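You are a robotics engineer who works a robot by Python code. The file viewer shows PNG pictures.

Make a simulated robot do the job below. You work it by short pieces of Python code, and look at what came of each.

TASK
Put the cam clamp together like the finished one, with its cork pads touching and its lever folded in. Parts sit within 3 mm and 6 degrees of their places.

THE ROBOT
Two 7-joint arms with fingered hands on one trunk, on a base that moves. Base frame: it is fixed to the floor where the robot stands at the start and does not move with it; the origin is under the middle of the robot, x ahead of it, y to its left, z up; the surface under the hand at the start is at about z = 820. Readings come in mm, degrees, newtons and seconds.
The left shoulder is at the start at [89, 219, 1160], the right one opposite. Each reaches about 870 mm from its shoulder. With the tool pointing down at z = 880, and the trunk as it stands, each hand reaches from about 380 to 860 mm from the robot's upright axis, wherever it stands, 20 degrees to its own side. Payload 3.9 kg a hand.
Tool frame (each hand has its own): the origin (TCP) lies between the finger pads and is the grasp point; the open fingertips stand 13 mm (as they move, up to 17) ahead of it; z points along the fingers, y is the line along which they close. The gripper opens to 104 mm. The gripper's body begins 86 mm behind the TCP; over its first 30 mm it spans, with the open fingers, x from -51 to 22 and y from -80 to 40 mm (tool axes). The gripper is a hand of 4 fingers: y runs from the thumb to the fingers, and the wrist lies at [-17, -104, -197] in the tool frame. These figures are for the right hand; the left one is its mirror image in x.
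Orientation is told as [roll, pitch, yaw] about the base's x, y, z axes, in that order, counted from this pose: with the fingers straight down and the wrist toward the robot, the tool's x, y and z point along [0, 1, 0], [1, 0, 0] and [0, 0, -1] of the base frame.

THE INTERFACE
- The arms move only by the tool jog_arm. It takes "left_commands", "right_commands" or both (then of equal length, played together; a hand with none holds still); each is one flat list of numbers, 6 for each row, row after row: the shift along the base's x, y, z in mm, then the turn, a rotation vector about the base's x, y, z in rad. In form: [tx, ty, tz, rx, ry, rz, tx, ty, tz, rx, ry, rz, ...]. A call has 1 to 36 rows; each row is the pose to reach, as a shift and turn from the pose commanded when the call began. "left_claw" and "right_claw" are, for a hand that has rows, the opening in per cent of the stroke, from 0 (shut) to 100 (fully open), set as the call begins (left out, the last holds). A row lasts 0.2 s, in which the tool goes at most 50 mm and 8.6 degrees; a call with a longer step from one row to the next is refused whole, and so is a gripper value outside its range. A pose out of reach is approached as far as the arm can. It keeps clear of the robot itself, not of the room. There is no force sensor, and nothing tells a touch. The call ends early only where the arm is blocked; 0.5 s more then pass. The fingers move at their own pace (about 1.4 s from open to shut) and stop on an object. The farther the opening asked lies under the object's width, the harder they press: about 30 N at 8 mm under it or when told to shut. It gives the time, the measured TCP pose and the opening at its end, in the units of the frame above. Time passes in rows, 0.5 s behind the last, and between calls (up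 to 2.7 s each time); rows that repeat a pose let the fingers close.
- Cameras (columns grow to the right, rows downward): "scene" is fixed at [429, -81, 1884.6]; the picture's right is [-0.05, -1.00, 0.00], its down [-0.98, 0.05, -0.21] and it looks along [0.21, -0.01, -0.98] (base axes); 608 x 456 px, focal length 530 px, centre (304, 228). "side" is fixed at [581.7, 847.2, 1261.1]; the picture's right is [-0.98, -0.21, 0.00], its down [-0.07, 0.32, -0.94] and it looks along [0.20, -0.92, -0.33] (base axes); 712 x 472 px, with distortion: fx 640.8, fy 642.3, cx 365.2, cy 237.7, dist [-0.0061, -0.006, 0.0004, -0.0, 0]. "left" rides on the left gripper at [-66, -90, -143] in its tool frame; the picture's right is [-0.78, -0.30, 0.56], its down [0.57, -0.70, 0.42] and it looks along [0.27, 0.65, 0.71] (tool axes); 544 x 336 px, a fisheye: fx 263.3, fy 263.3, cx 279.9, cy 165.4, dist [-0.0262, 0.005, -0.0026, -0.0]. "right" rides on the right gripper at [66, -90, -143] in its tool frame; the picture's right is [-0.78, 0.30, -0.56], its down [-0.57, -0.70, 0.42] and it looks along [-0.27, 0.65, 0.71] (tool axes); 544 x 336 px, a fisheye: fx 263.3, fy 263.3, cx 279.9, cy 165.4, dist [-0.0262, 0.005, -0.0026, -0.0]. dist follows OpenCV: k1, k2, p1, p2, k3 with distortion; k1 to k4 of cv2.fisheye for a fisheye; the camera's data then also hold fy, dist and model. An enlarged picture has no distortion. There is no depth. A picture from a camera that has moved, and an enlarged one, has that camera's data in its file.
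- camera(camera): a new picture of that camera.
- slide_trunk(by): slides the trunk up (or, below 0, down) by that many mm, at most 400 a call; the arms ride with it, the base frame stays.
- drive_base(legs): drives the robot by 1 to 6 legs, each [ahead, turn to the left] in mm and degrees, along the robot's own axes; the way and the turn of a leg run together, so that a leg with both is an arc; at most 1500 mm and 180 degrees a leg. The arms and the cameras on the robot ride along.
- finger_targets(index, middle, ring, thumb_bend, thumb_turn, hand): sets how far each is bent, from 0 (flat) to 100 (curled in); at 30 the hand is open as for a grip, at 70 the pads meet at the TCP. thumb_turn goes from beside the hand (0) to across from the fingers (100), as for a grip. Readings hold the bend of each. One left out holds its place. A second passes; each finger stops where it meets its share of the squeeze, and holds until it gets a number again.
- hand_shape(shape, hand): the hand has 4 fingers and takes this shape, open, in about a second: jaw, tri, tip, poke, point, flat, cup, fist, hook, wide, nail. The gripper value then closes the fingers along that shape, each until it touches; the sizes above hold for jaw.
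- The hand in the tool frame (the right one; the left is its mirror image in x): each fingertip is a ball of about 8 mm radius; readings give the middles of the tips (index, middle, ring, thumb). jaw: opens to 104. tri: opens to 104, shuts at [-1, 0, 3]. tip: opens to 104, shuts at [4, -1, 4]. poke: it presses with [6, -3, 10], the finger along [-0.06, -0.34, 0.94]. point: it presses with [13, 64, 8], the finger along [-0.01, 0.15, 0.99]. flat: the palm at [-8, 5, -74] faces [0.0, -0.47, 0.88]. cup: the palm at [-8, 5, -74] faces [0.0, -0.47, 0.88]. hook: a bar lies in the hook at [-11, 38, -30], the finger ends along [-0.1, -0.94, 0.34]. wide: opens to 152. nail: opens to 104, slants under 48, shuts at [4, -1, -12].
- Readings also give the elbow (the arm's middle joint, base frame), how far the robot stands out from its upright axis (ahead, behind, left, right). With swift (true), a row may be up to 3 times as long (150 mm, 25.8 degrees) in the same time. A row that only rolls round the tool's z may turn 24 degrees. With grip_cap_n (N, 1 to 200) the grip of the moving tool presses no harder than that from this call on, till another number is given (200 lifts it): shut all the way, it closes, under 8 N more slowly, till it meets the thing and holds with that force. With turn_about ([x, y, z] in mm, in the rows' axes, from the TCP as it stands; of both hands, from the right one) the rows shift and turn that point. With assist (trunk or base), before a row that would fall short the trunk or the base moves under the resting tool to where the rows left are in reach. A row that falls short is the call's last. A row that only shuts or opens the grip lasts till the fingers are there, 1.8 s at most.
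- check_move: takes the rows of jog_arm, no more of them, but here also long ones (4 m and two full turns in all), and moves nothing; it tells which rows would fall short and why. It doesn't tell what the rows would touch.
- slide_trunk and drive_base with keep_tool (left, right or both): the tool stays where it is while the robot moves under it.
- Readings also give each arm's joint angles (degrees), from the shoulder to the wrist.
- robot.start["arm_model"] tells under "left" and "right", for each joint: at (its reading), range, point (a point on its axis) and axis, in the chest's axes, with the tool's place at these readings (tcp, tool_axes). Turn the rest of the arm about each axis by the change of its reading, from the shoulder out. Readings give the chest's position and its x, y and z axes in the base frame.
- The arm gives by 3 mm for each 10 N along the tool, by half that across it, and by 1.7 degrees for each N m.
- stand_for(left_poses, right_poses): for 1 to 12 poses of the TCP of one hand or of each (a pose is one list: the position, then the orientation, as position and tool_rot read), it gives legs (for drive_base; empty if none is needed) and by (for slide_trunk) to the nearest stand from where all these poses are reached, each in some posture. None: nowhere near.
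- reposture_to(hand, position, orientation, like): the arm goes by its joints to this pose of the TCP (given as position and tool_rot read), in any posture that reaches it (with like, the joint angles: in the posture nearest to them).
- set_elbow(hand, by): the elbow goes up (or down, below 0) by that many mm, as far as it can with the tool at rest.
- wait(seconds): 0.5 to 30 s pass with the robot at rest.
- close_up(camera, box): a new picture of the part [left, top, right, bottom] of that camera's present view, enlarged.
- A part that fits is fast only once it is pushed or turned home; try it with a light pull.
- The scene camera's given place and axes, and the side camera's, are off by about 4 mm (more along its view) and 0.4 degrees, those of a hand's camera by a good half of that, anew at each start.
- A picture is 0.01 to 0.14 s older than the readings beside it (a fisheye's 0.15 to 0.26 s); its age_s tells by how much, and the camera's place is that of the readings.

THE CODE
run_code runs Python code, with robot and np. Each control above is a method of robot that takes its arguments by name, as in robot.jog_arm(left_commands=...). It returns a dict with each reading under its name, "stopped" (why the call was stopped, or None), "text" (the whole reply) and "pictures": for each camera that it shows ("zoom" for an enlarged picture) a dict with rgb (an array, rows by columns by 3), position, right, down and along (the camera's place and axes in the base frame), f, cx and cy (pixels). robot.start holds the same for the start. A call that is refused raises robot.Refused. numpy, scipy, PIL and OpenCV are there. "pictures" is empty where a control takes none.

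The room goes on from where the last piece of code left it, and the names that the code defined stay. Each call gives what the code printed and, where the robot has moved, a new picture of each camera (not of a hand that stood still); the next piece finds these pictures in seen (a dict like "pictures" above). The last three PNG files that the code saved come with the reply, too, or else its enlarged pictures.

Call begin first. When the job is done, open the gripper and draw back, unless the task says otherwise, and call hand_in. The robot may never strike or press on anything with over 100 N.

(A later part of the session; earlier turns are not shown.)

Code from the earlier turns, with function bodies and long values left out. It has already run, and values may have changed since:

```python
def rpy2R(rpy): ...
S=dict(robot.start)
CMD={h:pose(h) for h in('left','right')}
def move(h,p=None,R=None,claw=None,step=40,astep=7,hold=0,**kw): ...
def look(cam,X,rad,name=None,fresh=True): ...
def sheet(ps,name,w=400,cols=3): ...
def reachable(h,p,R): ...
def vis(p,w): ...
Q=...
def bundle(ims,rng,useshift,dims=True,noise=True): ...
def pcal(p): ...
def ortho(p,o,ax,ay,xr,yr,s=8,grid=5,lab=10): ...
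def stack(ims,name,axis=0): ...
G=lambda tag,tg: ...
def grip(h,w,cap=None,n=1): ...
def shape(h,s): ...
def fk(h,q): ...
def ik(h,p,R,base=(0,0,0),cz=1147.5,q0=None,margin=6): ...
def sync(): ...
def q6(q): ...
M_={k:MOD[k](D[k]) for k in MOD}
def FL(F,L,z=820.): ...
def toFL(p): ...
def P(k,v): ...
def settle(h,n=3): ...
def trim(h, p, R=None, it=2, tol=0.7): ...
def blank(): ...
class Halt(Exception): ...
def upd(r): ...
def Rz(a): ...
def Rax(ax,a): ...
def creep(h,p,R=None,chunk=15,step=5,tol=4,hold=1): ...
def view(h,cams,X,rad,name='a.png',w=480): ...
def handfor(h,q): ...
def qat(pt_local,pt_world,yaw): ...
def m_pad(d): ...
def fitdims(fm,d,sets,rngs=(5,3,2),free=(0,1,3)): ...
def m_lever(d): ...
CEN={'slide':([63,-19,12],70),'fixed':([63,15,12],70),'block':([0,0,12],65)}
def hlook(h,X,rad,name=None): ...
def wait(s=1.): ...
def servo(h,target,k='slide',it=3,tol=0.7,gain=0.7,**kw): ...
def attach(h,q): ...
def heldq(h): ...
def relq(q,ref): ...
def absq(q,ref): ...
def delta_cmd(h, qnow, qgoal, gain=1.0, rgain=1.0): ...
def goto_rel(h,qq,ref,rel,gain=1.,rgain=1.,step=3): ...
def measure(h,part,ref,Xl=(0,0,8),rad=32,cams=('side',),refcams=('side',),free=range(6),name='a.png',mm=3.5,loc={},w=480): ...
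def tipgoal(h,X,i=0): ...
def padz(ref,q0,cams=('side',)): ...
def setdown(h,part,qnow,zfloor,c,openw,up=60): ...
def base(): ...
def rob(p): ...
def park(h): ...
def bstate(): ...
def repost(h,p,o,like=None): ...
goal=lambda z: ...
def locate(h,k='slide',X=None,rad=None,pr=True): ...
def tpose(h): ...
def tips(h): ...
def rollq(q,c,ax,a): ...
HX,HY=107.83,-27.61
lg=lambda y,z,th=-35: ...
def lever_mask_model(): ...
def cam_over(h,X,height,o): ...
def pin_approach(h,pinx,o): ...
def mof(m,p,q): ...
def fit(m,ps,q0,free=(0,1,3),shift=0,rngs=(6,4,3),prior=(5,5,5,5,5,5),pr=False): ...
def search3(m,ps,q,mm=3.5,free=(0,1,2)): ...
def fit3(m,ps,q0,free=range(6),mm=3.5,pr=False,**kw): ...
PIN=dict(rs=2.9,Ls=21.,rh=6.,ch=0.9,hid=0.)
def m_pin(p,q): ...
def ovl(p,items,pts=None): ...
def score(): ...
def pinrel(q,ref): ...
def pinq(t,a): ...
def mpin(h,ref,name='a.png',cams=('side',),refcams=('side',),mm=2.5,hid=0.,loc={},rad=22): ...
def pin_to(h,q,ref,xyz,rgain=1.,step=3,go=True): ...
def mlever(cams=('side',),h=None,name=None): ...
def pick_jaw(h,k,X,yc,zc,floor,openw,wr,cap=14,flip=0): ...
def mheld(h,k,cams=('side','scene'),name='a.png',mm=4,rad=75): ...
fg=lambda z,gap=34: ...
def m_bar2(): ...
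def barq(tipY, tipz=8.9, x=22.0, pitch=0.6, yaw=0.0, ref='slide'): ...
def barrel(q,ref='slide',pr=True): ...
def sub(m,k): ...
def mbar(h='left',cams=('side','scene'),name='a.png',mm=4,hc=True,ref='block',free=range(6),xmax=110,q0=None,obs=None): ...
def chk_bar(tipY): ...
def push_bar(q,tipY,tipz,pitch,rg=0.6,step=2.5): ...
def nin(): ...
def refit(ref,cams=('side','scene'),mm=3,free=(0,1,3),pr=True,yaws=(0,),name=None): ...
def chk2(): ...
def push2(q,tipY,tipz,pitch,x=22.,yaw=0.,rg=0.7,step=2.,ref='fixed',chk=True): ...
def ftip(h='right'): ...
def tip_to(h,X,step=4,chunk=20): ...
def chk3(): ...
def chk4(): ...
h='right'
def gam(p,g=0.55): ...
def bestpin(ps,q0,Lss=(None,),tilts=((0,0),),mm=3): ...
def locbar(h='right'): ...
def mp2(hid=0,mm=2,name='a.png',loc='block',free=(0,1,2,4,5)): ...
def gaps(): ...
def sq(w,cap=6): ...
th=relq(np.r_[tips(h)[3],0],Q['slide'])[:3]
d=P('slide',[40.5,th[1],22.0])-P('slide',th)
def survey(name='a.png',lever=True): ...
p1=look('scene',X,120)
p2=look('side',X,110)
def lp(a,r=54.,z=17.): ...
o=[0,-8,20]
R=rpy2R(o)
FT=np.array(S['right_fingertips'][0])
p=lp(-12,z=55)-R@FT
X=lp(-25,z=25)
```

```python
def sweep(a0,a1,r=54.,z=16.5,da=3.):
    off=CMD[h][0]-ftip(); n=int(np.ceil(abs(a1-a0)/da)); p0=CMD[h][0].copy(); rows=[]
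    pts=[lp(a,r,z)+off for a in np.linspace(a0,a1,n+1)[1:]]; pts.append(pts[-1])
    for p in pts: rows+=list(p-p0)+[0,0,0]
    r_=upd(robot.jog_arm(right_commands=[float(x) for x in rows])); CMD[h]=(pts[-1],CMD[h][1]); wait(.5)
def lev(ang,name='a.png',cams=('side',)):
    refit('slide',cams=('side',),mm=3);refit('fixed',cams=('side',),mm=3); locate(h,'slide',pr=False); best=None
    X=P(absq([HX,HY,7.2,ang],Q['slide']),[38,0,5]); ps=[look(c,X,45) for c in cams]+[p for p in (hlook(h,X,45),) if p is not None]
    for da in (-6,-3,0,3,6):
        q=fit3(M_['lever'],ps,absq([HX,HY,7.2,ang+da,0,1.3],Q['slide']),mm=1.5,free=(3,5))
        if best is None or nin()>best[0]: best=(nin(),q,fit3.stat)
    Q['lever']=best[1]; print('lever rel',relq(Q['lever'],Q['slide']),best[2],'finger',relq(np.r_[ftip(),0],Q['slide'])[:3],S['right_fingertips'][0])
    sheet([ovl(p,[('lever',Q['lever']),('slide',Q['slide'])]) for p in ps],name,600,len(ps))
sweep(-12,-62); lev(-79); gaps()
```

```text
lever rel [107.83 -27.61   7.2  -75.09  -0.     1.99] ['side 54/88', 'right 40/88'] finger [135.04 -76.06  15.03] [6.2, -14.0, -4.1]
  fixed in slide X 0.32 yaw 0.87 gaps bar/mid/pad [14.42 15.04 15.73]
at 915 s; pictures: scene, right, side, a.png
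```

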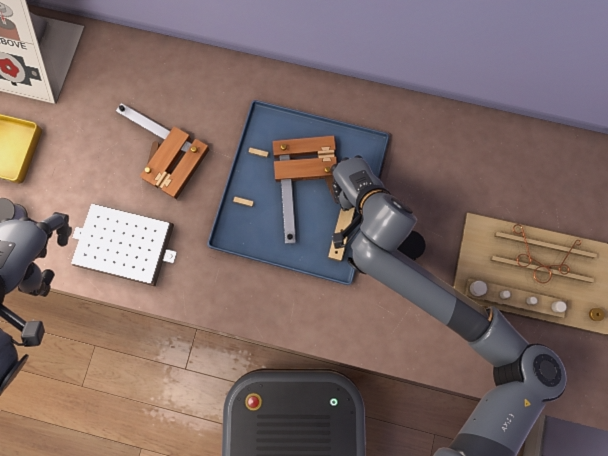

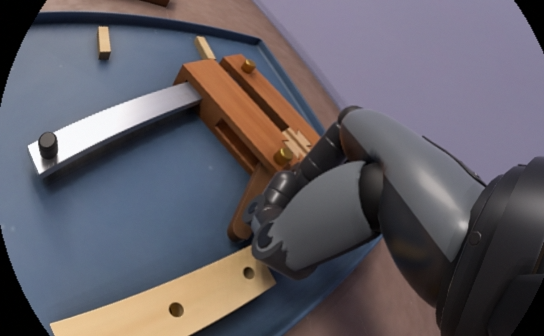

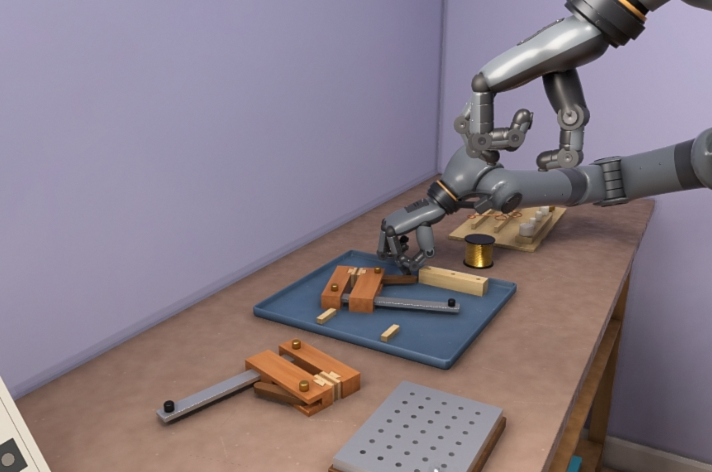

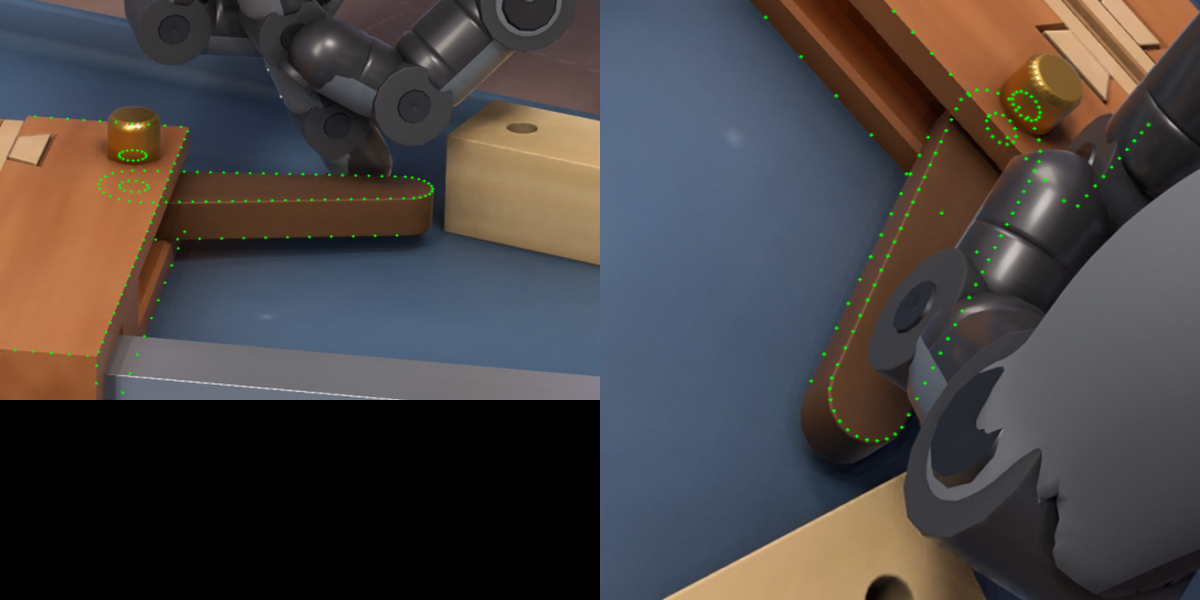

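```python
sweep(-62,-90,r=53,z=17); lev(-104,name='b.png'); sweep(-90,-120,r=53,z=17); lev(-135); gaps(); refit('block',cams=('side',))
```

```text
lever rel [ 107.83  -27.61    7.2  -106.29    0.      2.15] ['side 50/88', 'right 30/88'] finger [107.05 -80.92  17.34] [6.2, -14.0, -4.1]
lever rel [ 107.83  -27.61    7.2  -135.7    -0.      1.63] ['side 57/88', 'right 9/88'] finger [ 81.38 -73.05  16.06] [6.2, -14.0, -4.1]
  fixed in slide X 0.42 yaw 0.84 gaps bar/mid/pad [14.42 15.02 15.67]
at 922 s; pictures: scene, right, side, b.png, a.png
```

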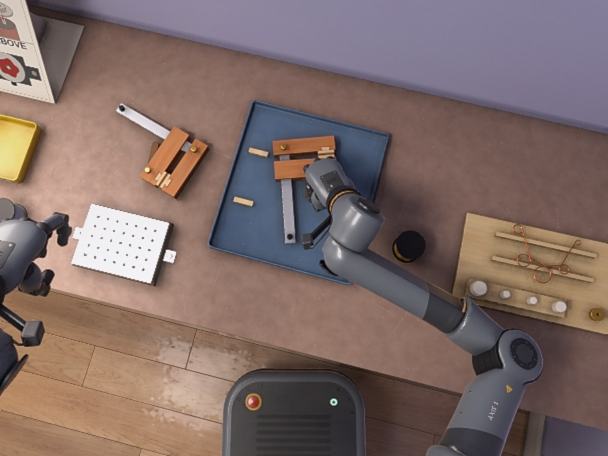

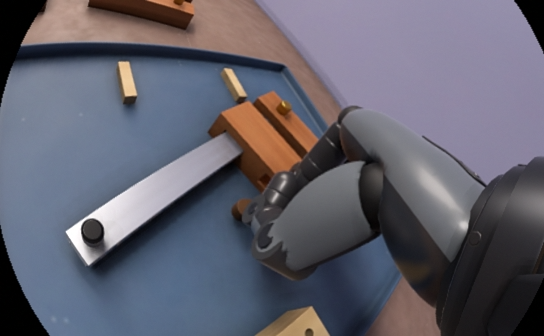

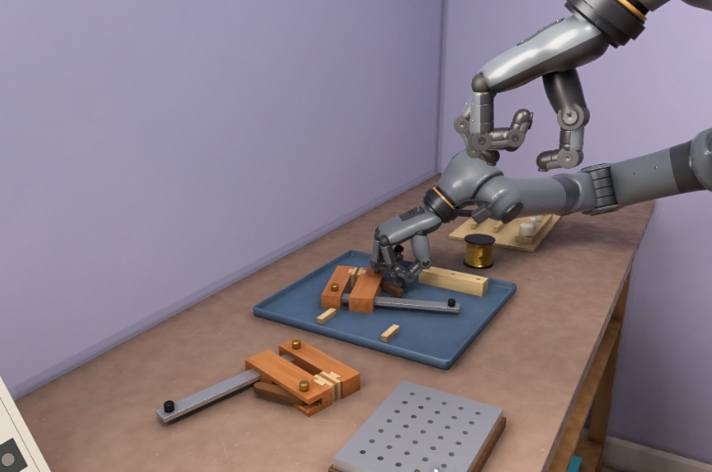

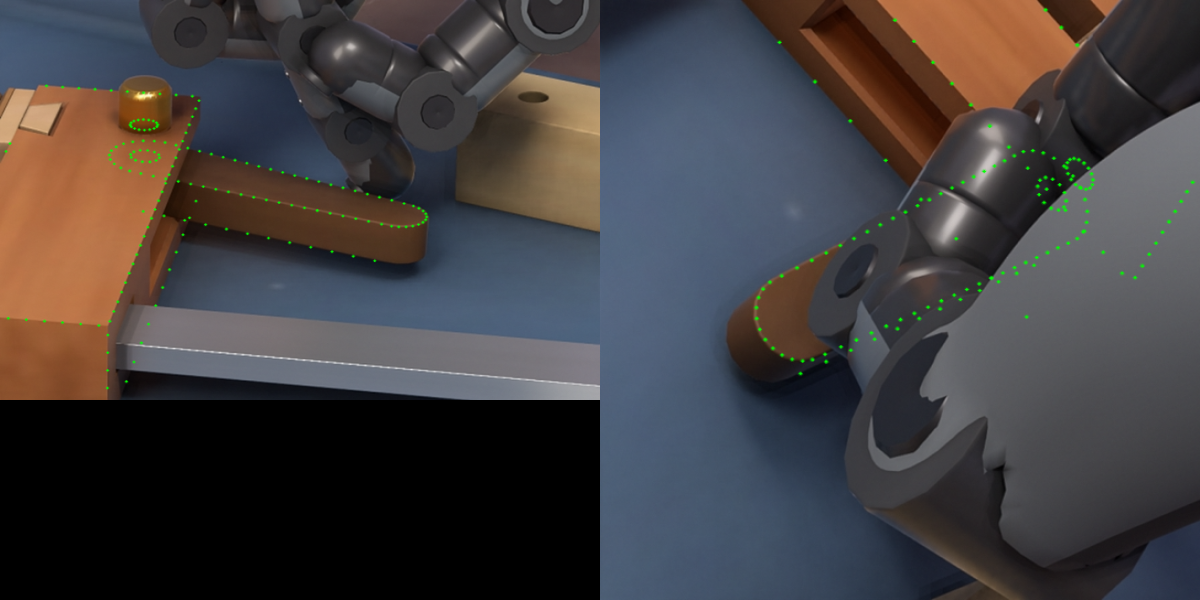

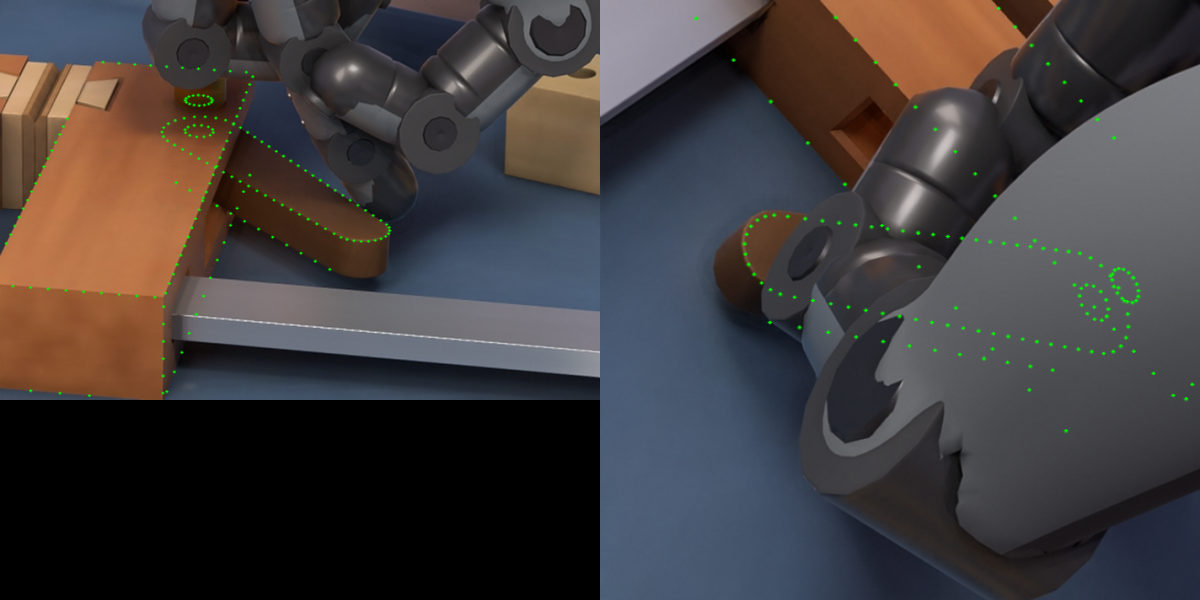

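```python
sweep(-120,-136,r=53,z=17,da=2); lev(-152); gaps()
a=relq(Q['lever'],Q['slide'])[3]; d=-157.0-a; print(d)
f=relq(np.r_[ftip(),0],Q['slide']); af=np.degrees(np.arctan2(f[1]-HY,f[0]-HX)); rf=np.hypot(f[1]-HY,f[0]-HX); print(af,rf)
if -9<d<-0.7:
    sweep(af,af+d,r=rf,z=f[2],da=1); lev(-157,name='b.png'); gaps()
```

```text
lever rel [ 107.83  -27.61    7.2  -151.58    0.      1.24] ['side 53/88', 'right 8/88'] finger [ 68.98 -64.91  17.46] [6.2, -14.0, -4.1]
  fixed in slide X 0.33 yaw 0.82 gaps bar/mid/pad [14.42 15.   15.64]
-5.419448909324103
-136.16788673063886 53.854649447786954
lever rel [ 107.83  -27.61    7.2  -157.7     0.      0.93] ['side 41/88', 'right 8/88'] finger [ 66.17 -60.31  17.54] [6.2, -14.0, -4.1]
  fixed in slide X 0.47 yaw 0.82 gaps bar/mid/pad [14.42 15.   15.64]
at 927 s; pictures: scene, right, side, a.png, b.png
```

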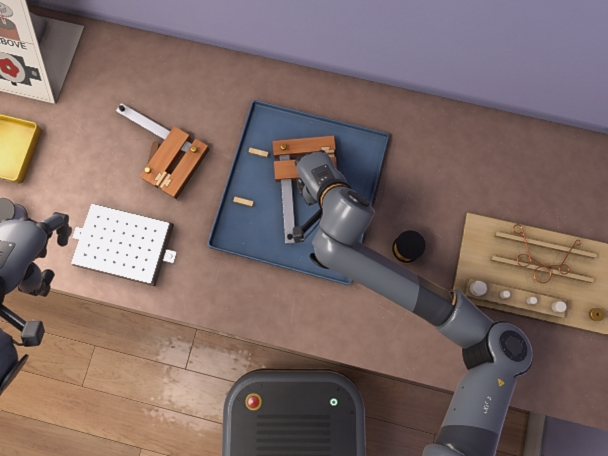

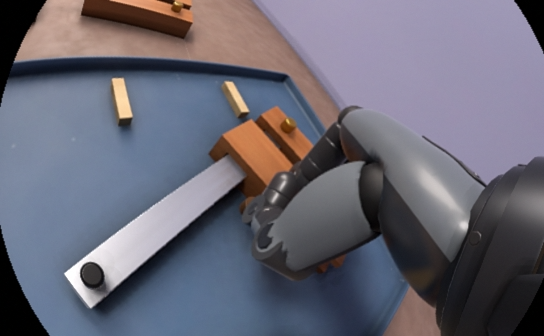

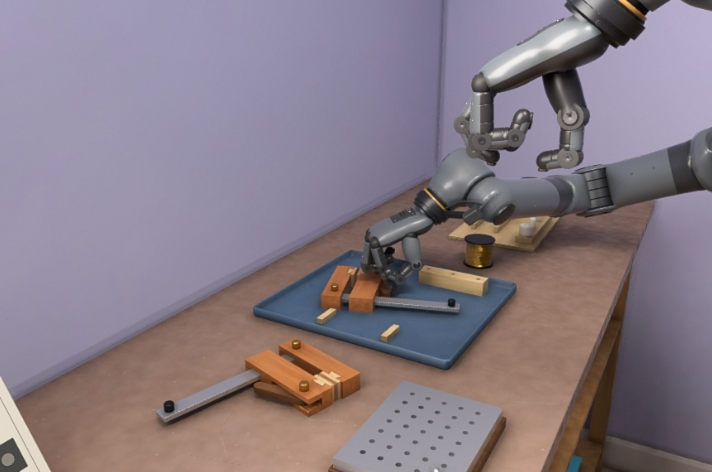

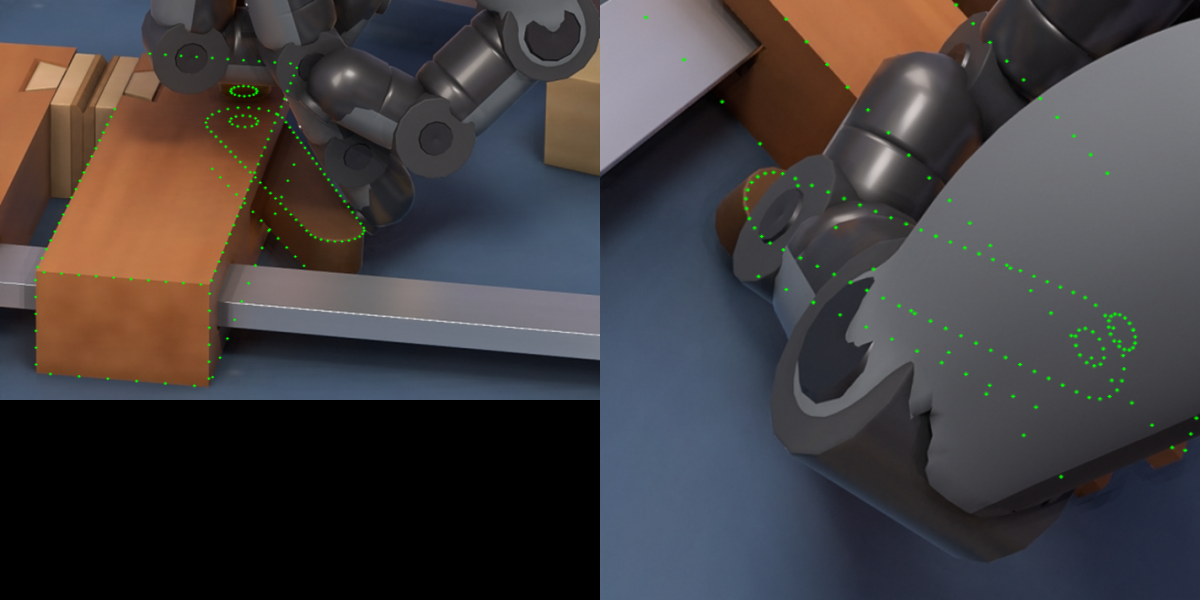

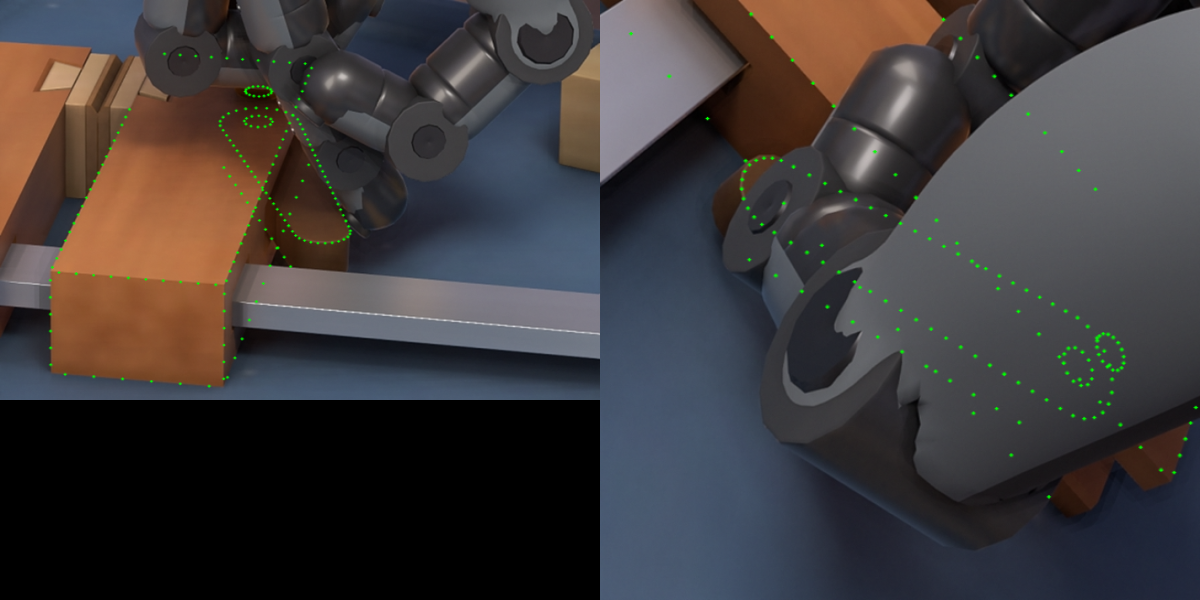

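```python
d=lp(-131,r=55)-lp(-141.5,r=53); move(h,CMD[h][0]+d,step=3)
move(h,CMD[h][0]+[0,0,25],step=5); move(h,CMD[h][0]+[0,0,60],step=15)
p=np.array([680,-300,990.])
if reachable(h,p,[0,0,5]): move(h,p,[0,0,5],step=25,astep=4,hold=1)
wait(.5); survey(); mlever(('side','scene'))
print(Q['mfix'],Q['mslide'],[k for k in M_],[k for k in CEN])
# model, same method
def fitall(kf,ks):
    out={}
    for k,m in ((kf,'fixed'),(ks,'slide')):
        c=P(k,CEN[m][0]); ps=[look(cm,c,CEN[m][1]+3) for cm in ('side','scene')]
        out[m]=fit3(M_[m],ps,q6(Q[k]),free=(0,1,2,3),mm=2); print(k,out[m],fit3.stat)
    qb0=absq(np.r_[22,25-104.8,8.9,90,0,0],out['fixed'])
    out['bar']=mbar(h=None,hc=False,q0=qb0,xmax=15,name='b.png' if kf=='mfix' else 'c.png')
    r=relq(out['bar'],out['fixed']); print('bar tip in fixed',P(r,[104.8,0,0]),r[3:]); r=relq(out['bar'],out['slide']); print('bar tip in slide',P(r,[104.8,0,0]),r[3:])
    print('fixed in slide',relq(out['fixed'],out['slide']))
    ql=absq([HX,HY,7.4,-156.5],out['slide']); X=P(ql,[40,0,5]); ps=[look(c,X,42) for c in ('side','scene')]
    out['lever']=fit3(M_['lever'],ps,ql,mm=2,free=(2,3)); print('lever',relq(out['lever'],out['slide']),fit3.stat)
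    return out,ps
om,psm=fitall('mfix','mslide'); oo,pso=fitall('fixed','slide')
sheet([ovl(p,[('lever',om['lever'])]) for p in psm]+[ovl(p,[('lever',oo['lever'])]) for p in pso],'a.png',600,2)
```

```text
[786.64 -35.24 824.4  -88.46] [800.77 -35.3  824.4  -87.61]
bar [720.51 -58.82 832.72   1.38   0.62  -0.49] d [-0.9  1.8 -0.  -1.   0.6 -0.1] ['side 57/57', 'scene 34/34', 'side 64/80', 'scene 45/56']
  tip in fixed [22.   23.61  9.22] yaw -1.01 roll 0.62 pitch -0.49
  tip in slide [22.09 38.06  9.22] yaw -0.16 roll 0.62 pitch -0.49
  fixed in slide X 0.44 yaw 0.85 gaps bar/mid/pad [14.45 15.06 15.72]
lever rel [ 107.48  -27.83    7.37 -158.31   -2.1     0.88] ['side 45/88', 'scene 52/88']
[845.79 125.77 820.   146.26] [854.95 139.3  820.   146.26] ['slide', 'fixed', 'block', 'bar', 'pad', 'lever', 'pin'] ['slide', 'fixed', 'block', 'bar']
mfix [845.72 125.8  820.34 146.25   0.     0.  ] ['side 96/119', 'scene 99/119']
mslide [854.83 139.27 820.43 146.24   0.     0.  ] ['side 90/113', 'scene 98/113']
bar [ 873.01  206.2   829.24 -123.72    0.5    -0.01] d [ 1.2  1.8 -0.   0.   0.5 -0. ] ['side 56/70', 'scene 60/64', 'side 73/86', 'scene 67/85']
bar tip in fixed [21.93 22.79  8.91] [90.03  0.5  -0.01]
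bar tip in slide [22.02 39.05  8.81] [90.03  0.5  -0.01]
fixed in slide [ 0.08 16.26 -0.09  0.    0.    0.  ]
lever [ 107.83  -27.61    7.08 -155.96    0.      0.  ] ['side 58/88', 'scene 38/83']
fixed [800.79 -35.38 824.28 -87.6    0.     0.  ] ['side 97/119', 'scene 93/107']
slide [786.66 -35.26 824.33 -88.46   0.     0.  ] ['side 103/113', 'scene 86/101']
bar [720.51 -58.82 832.69   1.39   0.61  -0.49] d [-1.5  1.9 -0.5 -1.   0.6 -0.5] ['side 57/57', 'scene 33/33', 'side 63/80', 'scene 45/56']
bar tip in fixed [21.91 23.59  9.32] [88.99  0.61 -0.49]
bar tip in slide [22.06 38.03  9.26] [89.84  0.61 -0.49]
fixed in slide [ 0.5  14.12 -0.06  0.85  0.    0.  ]
lever [ 107.83  -27.61    6.39 -157.8     0.      0.  ] ['side 20/88', 'scene 43/88']
at 936 s; pictures: scene, right, side, b.png, c.png, a.png
```

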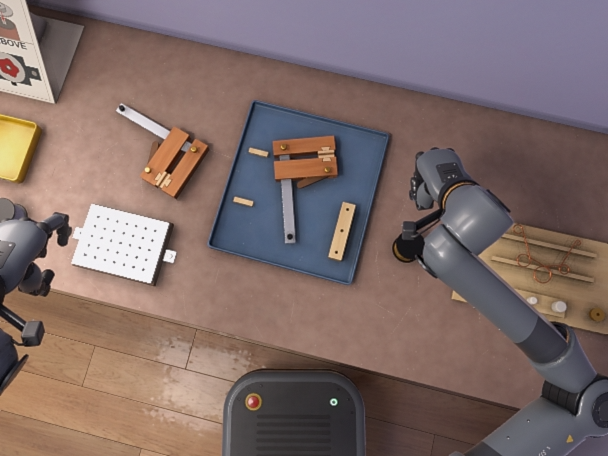

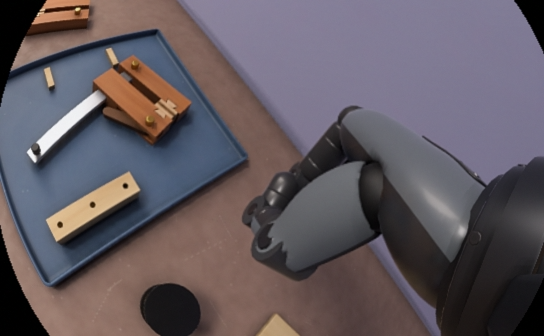

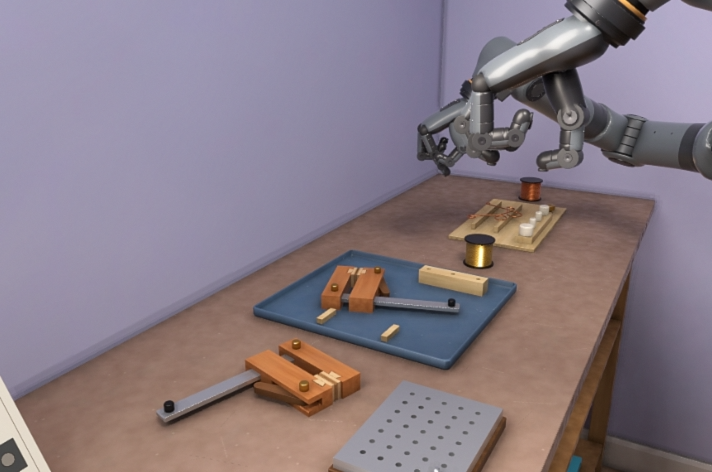

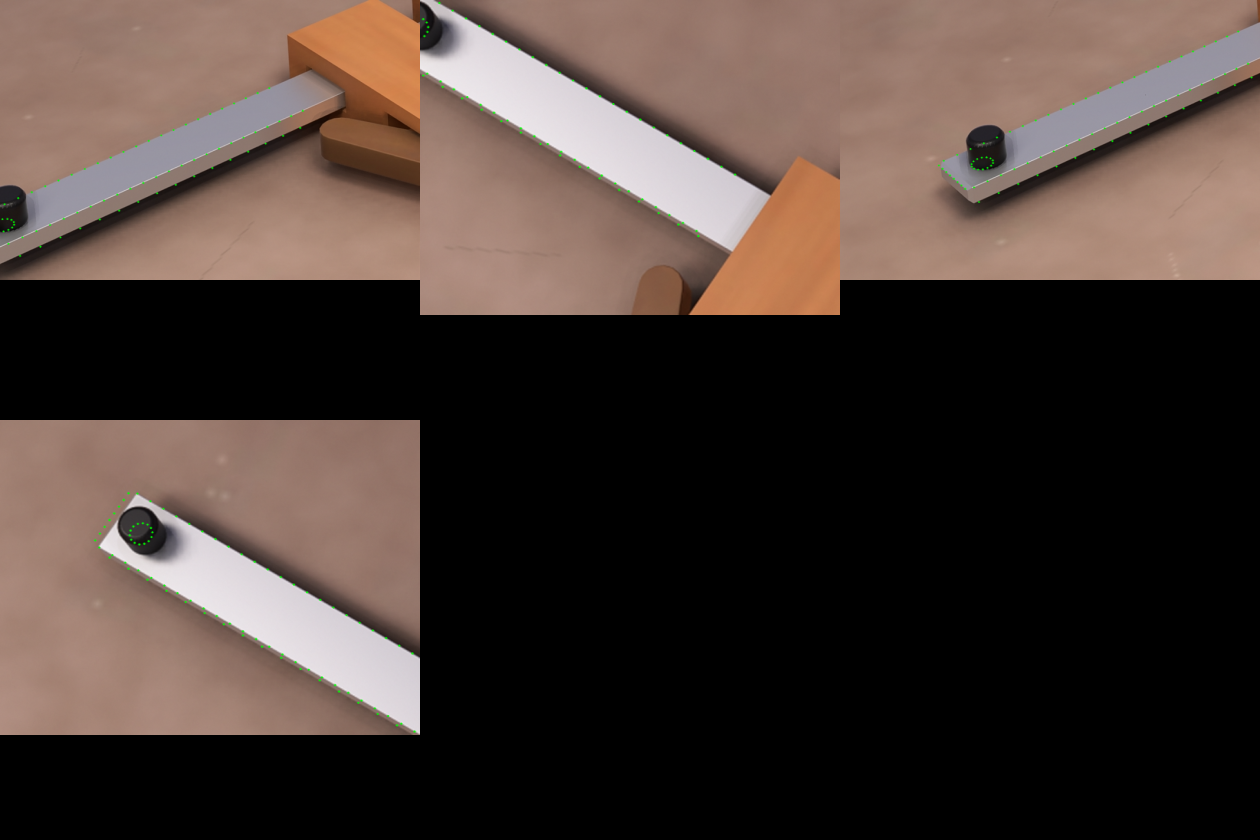

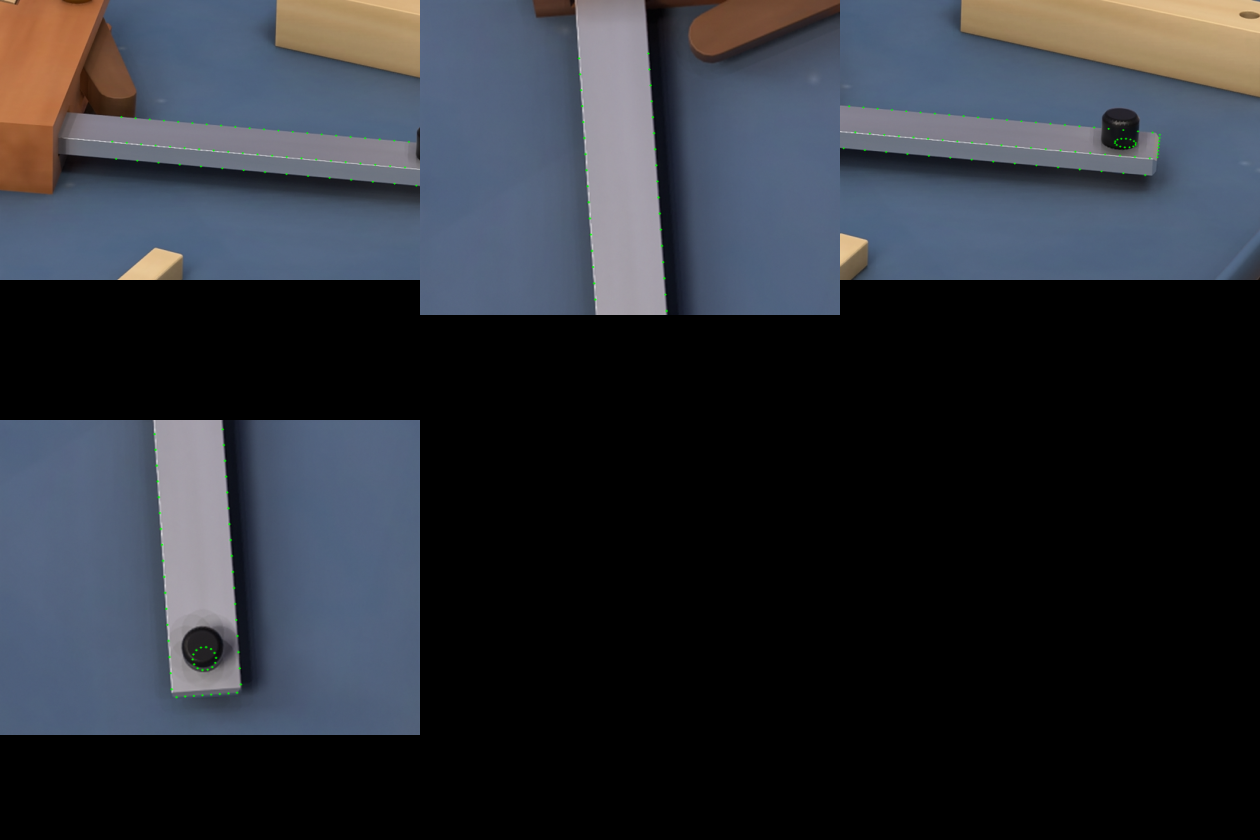

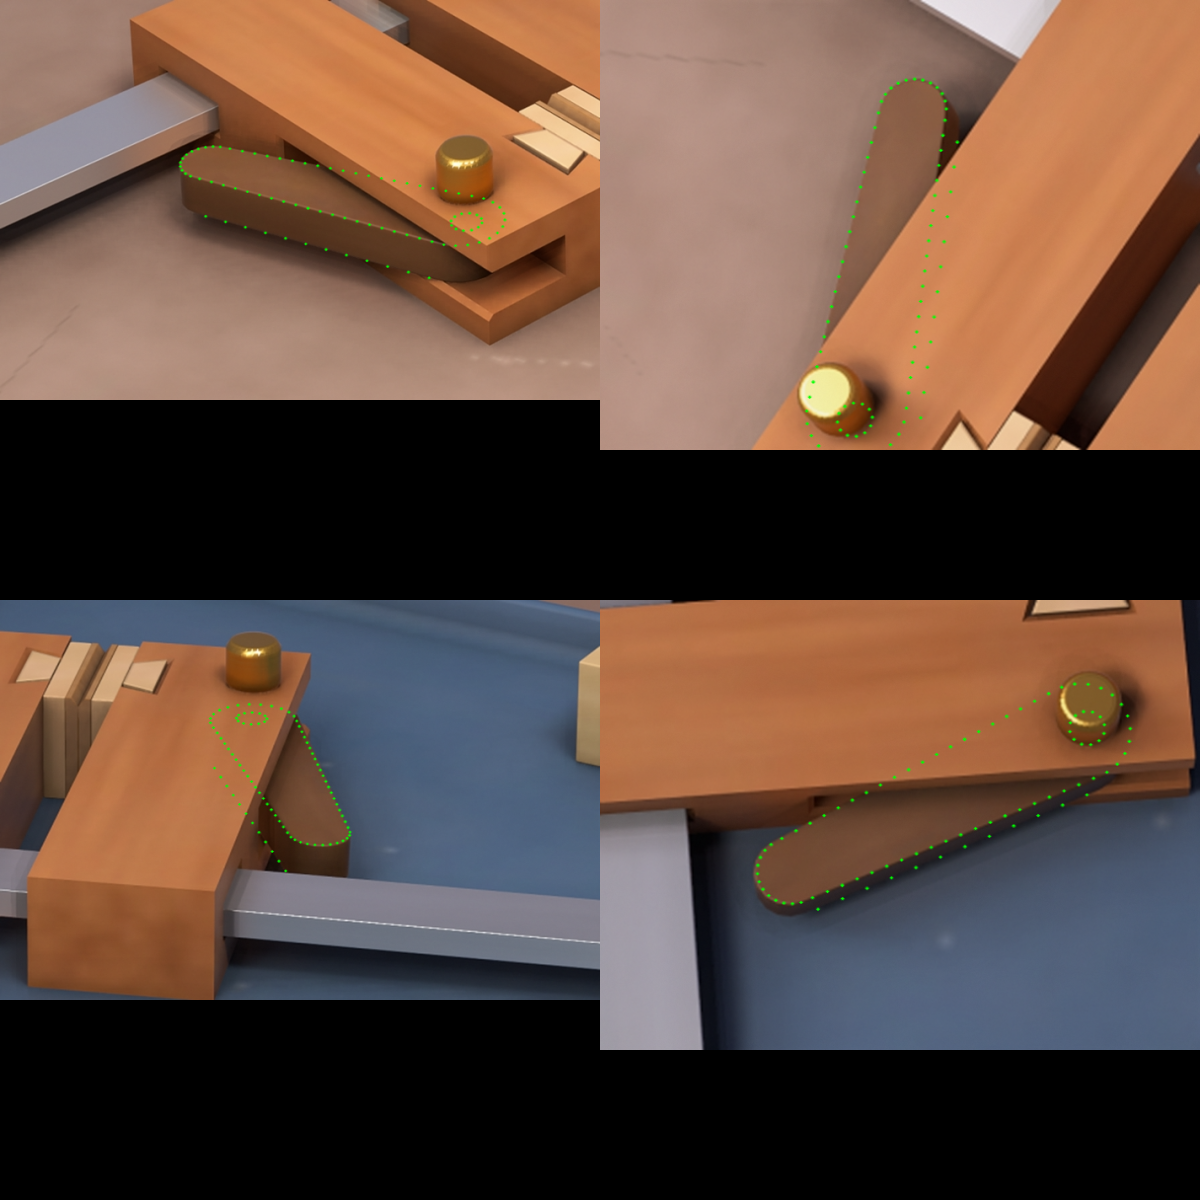

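```python
def pins_of(o,name):
    res={}; ims=[]
    PIN['Ls']=20.4; PIN['hid']=20; PIN['ch']=.9
    for nm,X0 in (('brassF',P(o['fixed'],[21.98,13,23.8])),('brassS',P(o['slide'],[HX,HY,23.8])),('black',P(o['bar'],[-92.83+1.5,0,6]))):
        q0=np.r_[X0-[0,0,20.4],0,0,0]; X=X0+[0,0,5]; ps=[look(c,X,18) for c in ('side','scene')]; best=None
        for d in ((0,0),(1,0),(-1,0),(0,1),(0,-1)):
            q=fit3(m_pin,ps,q0+[d[0],d[1],0,0,0,0],free=(0,1,2),mm=1.0)
            if best is None or nin()>best[0]: best=(nin(),q,fit3.stat)
        q=best[1]; hb=q[:3]+[0,0,20.4]; res[nm]=hb
        print(nm,'head base in fixed',relq(np.r_[hb,0],o['fixed'])[:3],'in slide',relq(np.r_[hb,0],o['slide'])[:3],best[2])
        ims+=[ovl(p,[('pin',q)]) for p in ps]
    sheet(ims,name,300,6); return res
print('model'); pm_=pins_of(om,'a.png'); print('mine'); po_=pins_of(oo,'b.png')
print('pin to pin',np.linalg.norm((pm_['brassF']-pm_['black'])[:2]),np.linalg.norm((po_['brassF']-po_['black'])[:2]))
```

```text
model
brassF head base in fixed [21.8  12.97 23.71] in slide [21.89 29.23 23.61] ['side 23/36', 'scene 21/36']
brassS head base in fixed [107.78 -43.98  23.84] in slide [107.87 -27.71  23.74] ['side 25/36', 'scene 26/36']
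black head base in fixed [  21.94 -172.72   14.77] in slide [  22.04 -156.46   14.67] ['side 17/36', 'scene 23/36']
mine
brassF head base in fixed [22.1  13.15 24.19] in slide [22.4  27.59 24.14] ['side 32/36', 'scene 30/36']
brassS head base in fixed [106.58 -43.56  24.21] in slide [107.72 -27.85  24.16] ['side 27/36', 'scene 23/36']
black head base in fixed [  18.36 -172.2    13.97] in slide [  21.43 -157.79   13.91] ['side 28/36', 'scene 21/36']
pin to pin 185.68931529176163 185.38528242622644
at 936 s; pictures: a.png, b.png
```

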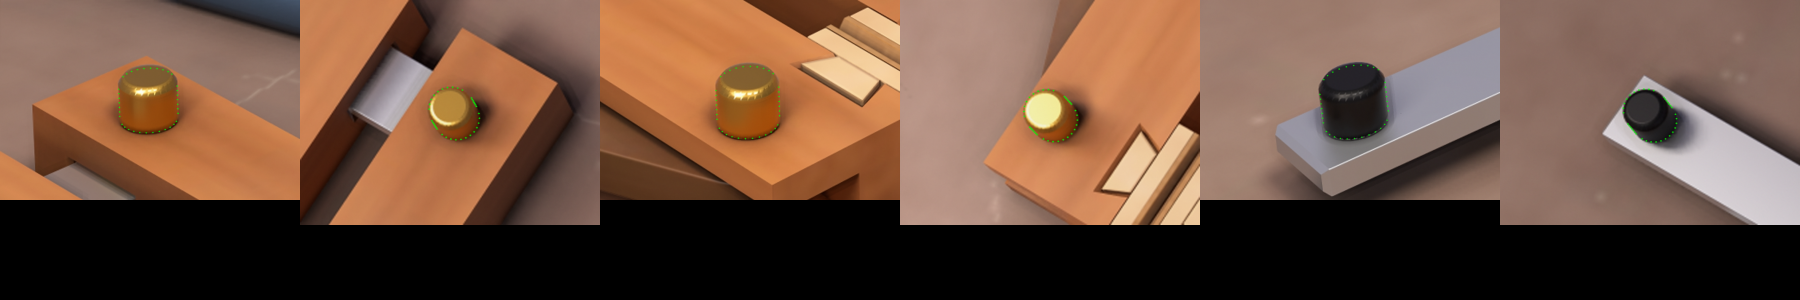

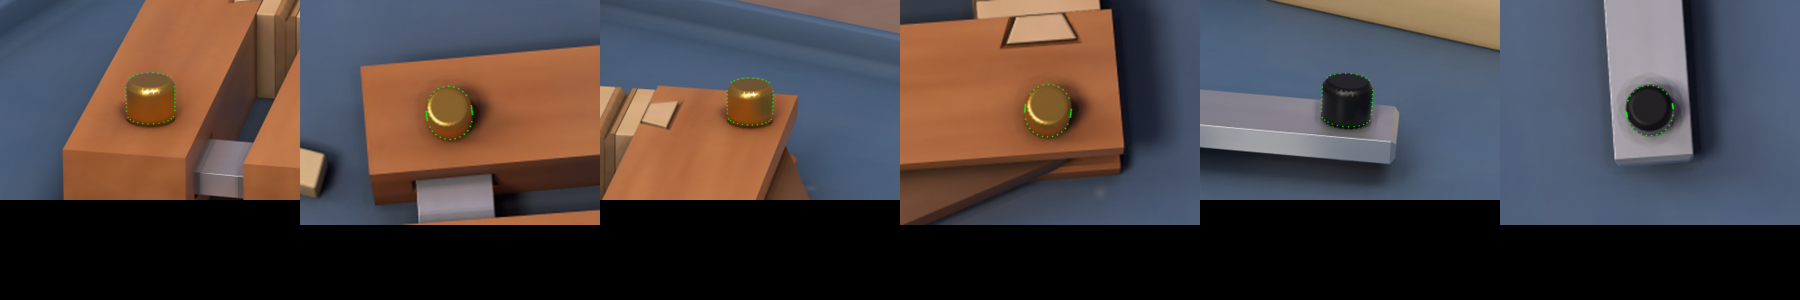

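```python
shape('right','tri'); grip('right',104,cap=6,n=3); wait(.6); print(S['right_fingertips'],S['right_grip_width'])
o=[0,0,1.8]; g=P('slide',[112,4.0,22.5]); print(g)
if reachable(h,g+[0,0,70],o): move(h,g+[0,0,70],o,step=20,hold=1)
creep(h,g+[0,0,28],chunk=25,step=8); wait(.5); tp=locate(h,'slide')
print([relq(np.r_[t,0],Q['slide'])[:3].round(1) for t in tips(h)])
creep(h,CMD[h][0]+(g-tp),chunk=10,step=3); wait(.5); tp=locate(h,'slide')
print([relq(np.r_[t,0],Q['slide'])[:3].round(1) for t in tips(h)],S['right_fingertips'],S['right_joint angles'])
X=P('slide',[100,0,20]); sheet([look('side',X,65)['rgb'],hlook('right',P('slide',[95,-35,20]),50)['rgb']],'c.png',700,2)
```

```text
[[11.7, 59.4, 3.3], [-11.3, 60.1, 4.5], [-30.0, -7.1, -53.7], [0.8, -60.6, 1.2]] 96.7
[ 793.64 -147.09  846.9 ]
true [ 793.49 -147.13  875.74] pic err [ 0.78  0.18 -0.8 ] true-cmd [-0.15 -0.04  0.84] ['right 78/101']
[array([100.2,  63.2,  47.9]), array([123.2,  64. ,  46.8]), array([141.8,  -3.1, 105.2]), array([111.4, -56.8,  50.2])]
true [ 793.7  -146.33  846.48] pic err [ 0.06  0.68 -0.66] true-cmd [-0.1   0.72  0.42] ['right 70/101']
[array([99.3, 63.4, 18.8]), array([122.3,  64.2,  17.7]), array([141.1,  -3. ,  75.8]), array([110.7, -56.5,  20.8])] [[11.7, 59.4, 3.3], [-11.3, 60.1, 4.5], [-30.0, -7.1, -53.7], [0.8, -60.6, 1.2]] [60.4, 39.1, -52.8, 90.0, 41.7, -75.0, 52.6]
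at 950 s; pictures: scene, right, side, c.png
```

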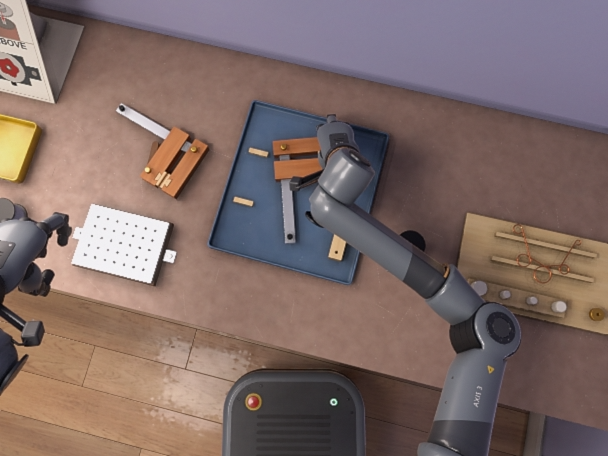

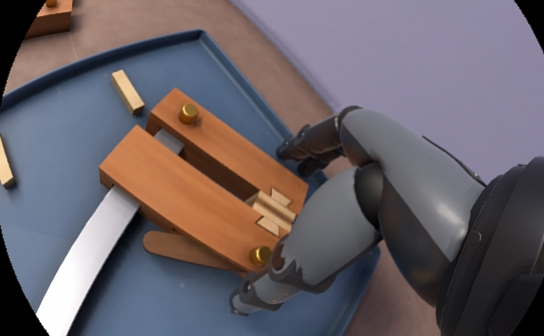

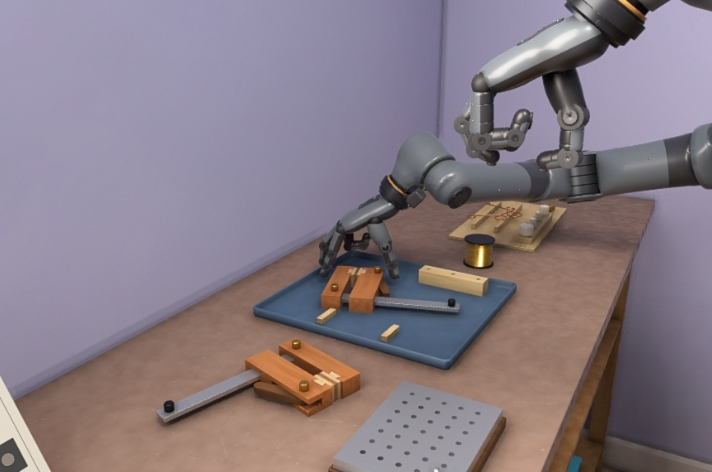

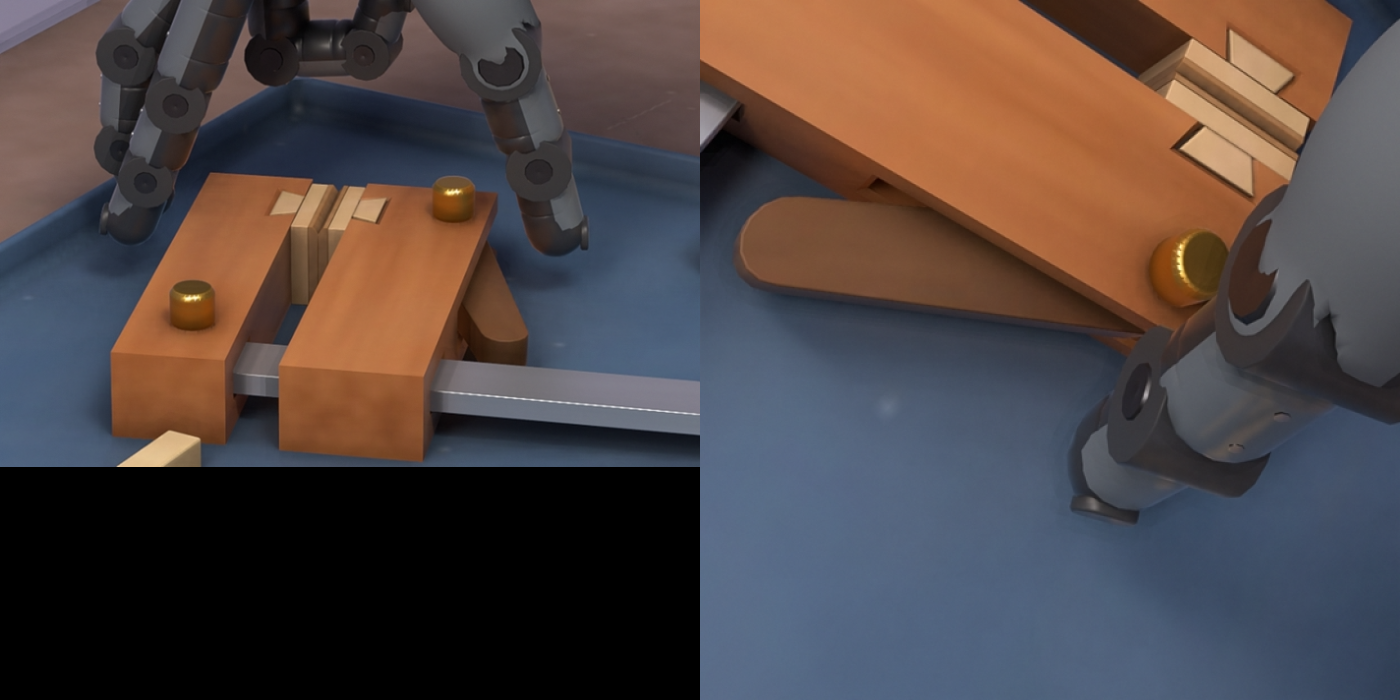

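```python
move(h,CMD[h][0]+[0.3,-1.5,0.5],step=1.5,hold=1)
gg=sq(96); gg=sq(90); gg=sq(85); gg=sq(80)
X=P('slide',[100,0,20]); sheet([look('side',X,65)['rgb'],hlook('right',P('slide',[85,-25,20]),55)['rgb']],'c.png',700,2)
```

```text
96 w 92.0 [54.8, 56.6, -7.1, -57.1] [786.62 -35.1  824.4  -88.47] [800.73 -35.05 824.4  -87.6 ]
  fixed in slide X 0.32 yaw 0.86 gaps bar/mid/pad [14.44 15.06 15.73]
90 w 90.9 [51.8, 52.6, -7.1, -53.8] [786.4  -34.7  824.4  -87.58] [800.71 -34.69 824.4  -86.82]
  fixed in slide X 0.59 yaw 0.76 gaps bar/mid/pad [14.59 15.14 15.73]
85 w 83.8 [50.2, 49.8, -7.1, -50.2] [786.42 -34.77 824.4  -87.83] [801.73 -34.54 824.4  -87.75]
  fixed in slide X 0.35 yaw 0.08 gaps bar/mid/pad [15.33 15.39 15.45]
80 w 80.1 [46.9, 48.2, -7.1, -50.4] [786.31 -35.08 824.4  -88.57] [801.66 -34.72 824.4  -88.56]
  fixed in slide X 0.02 yaw 0.01 gaps bar/mid/pad [15.35 15.36 15.37]
at 959 s; pictures: scene, right, side, c.png
```

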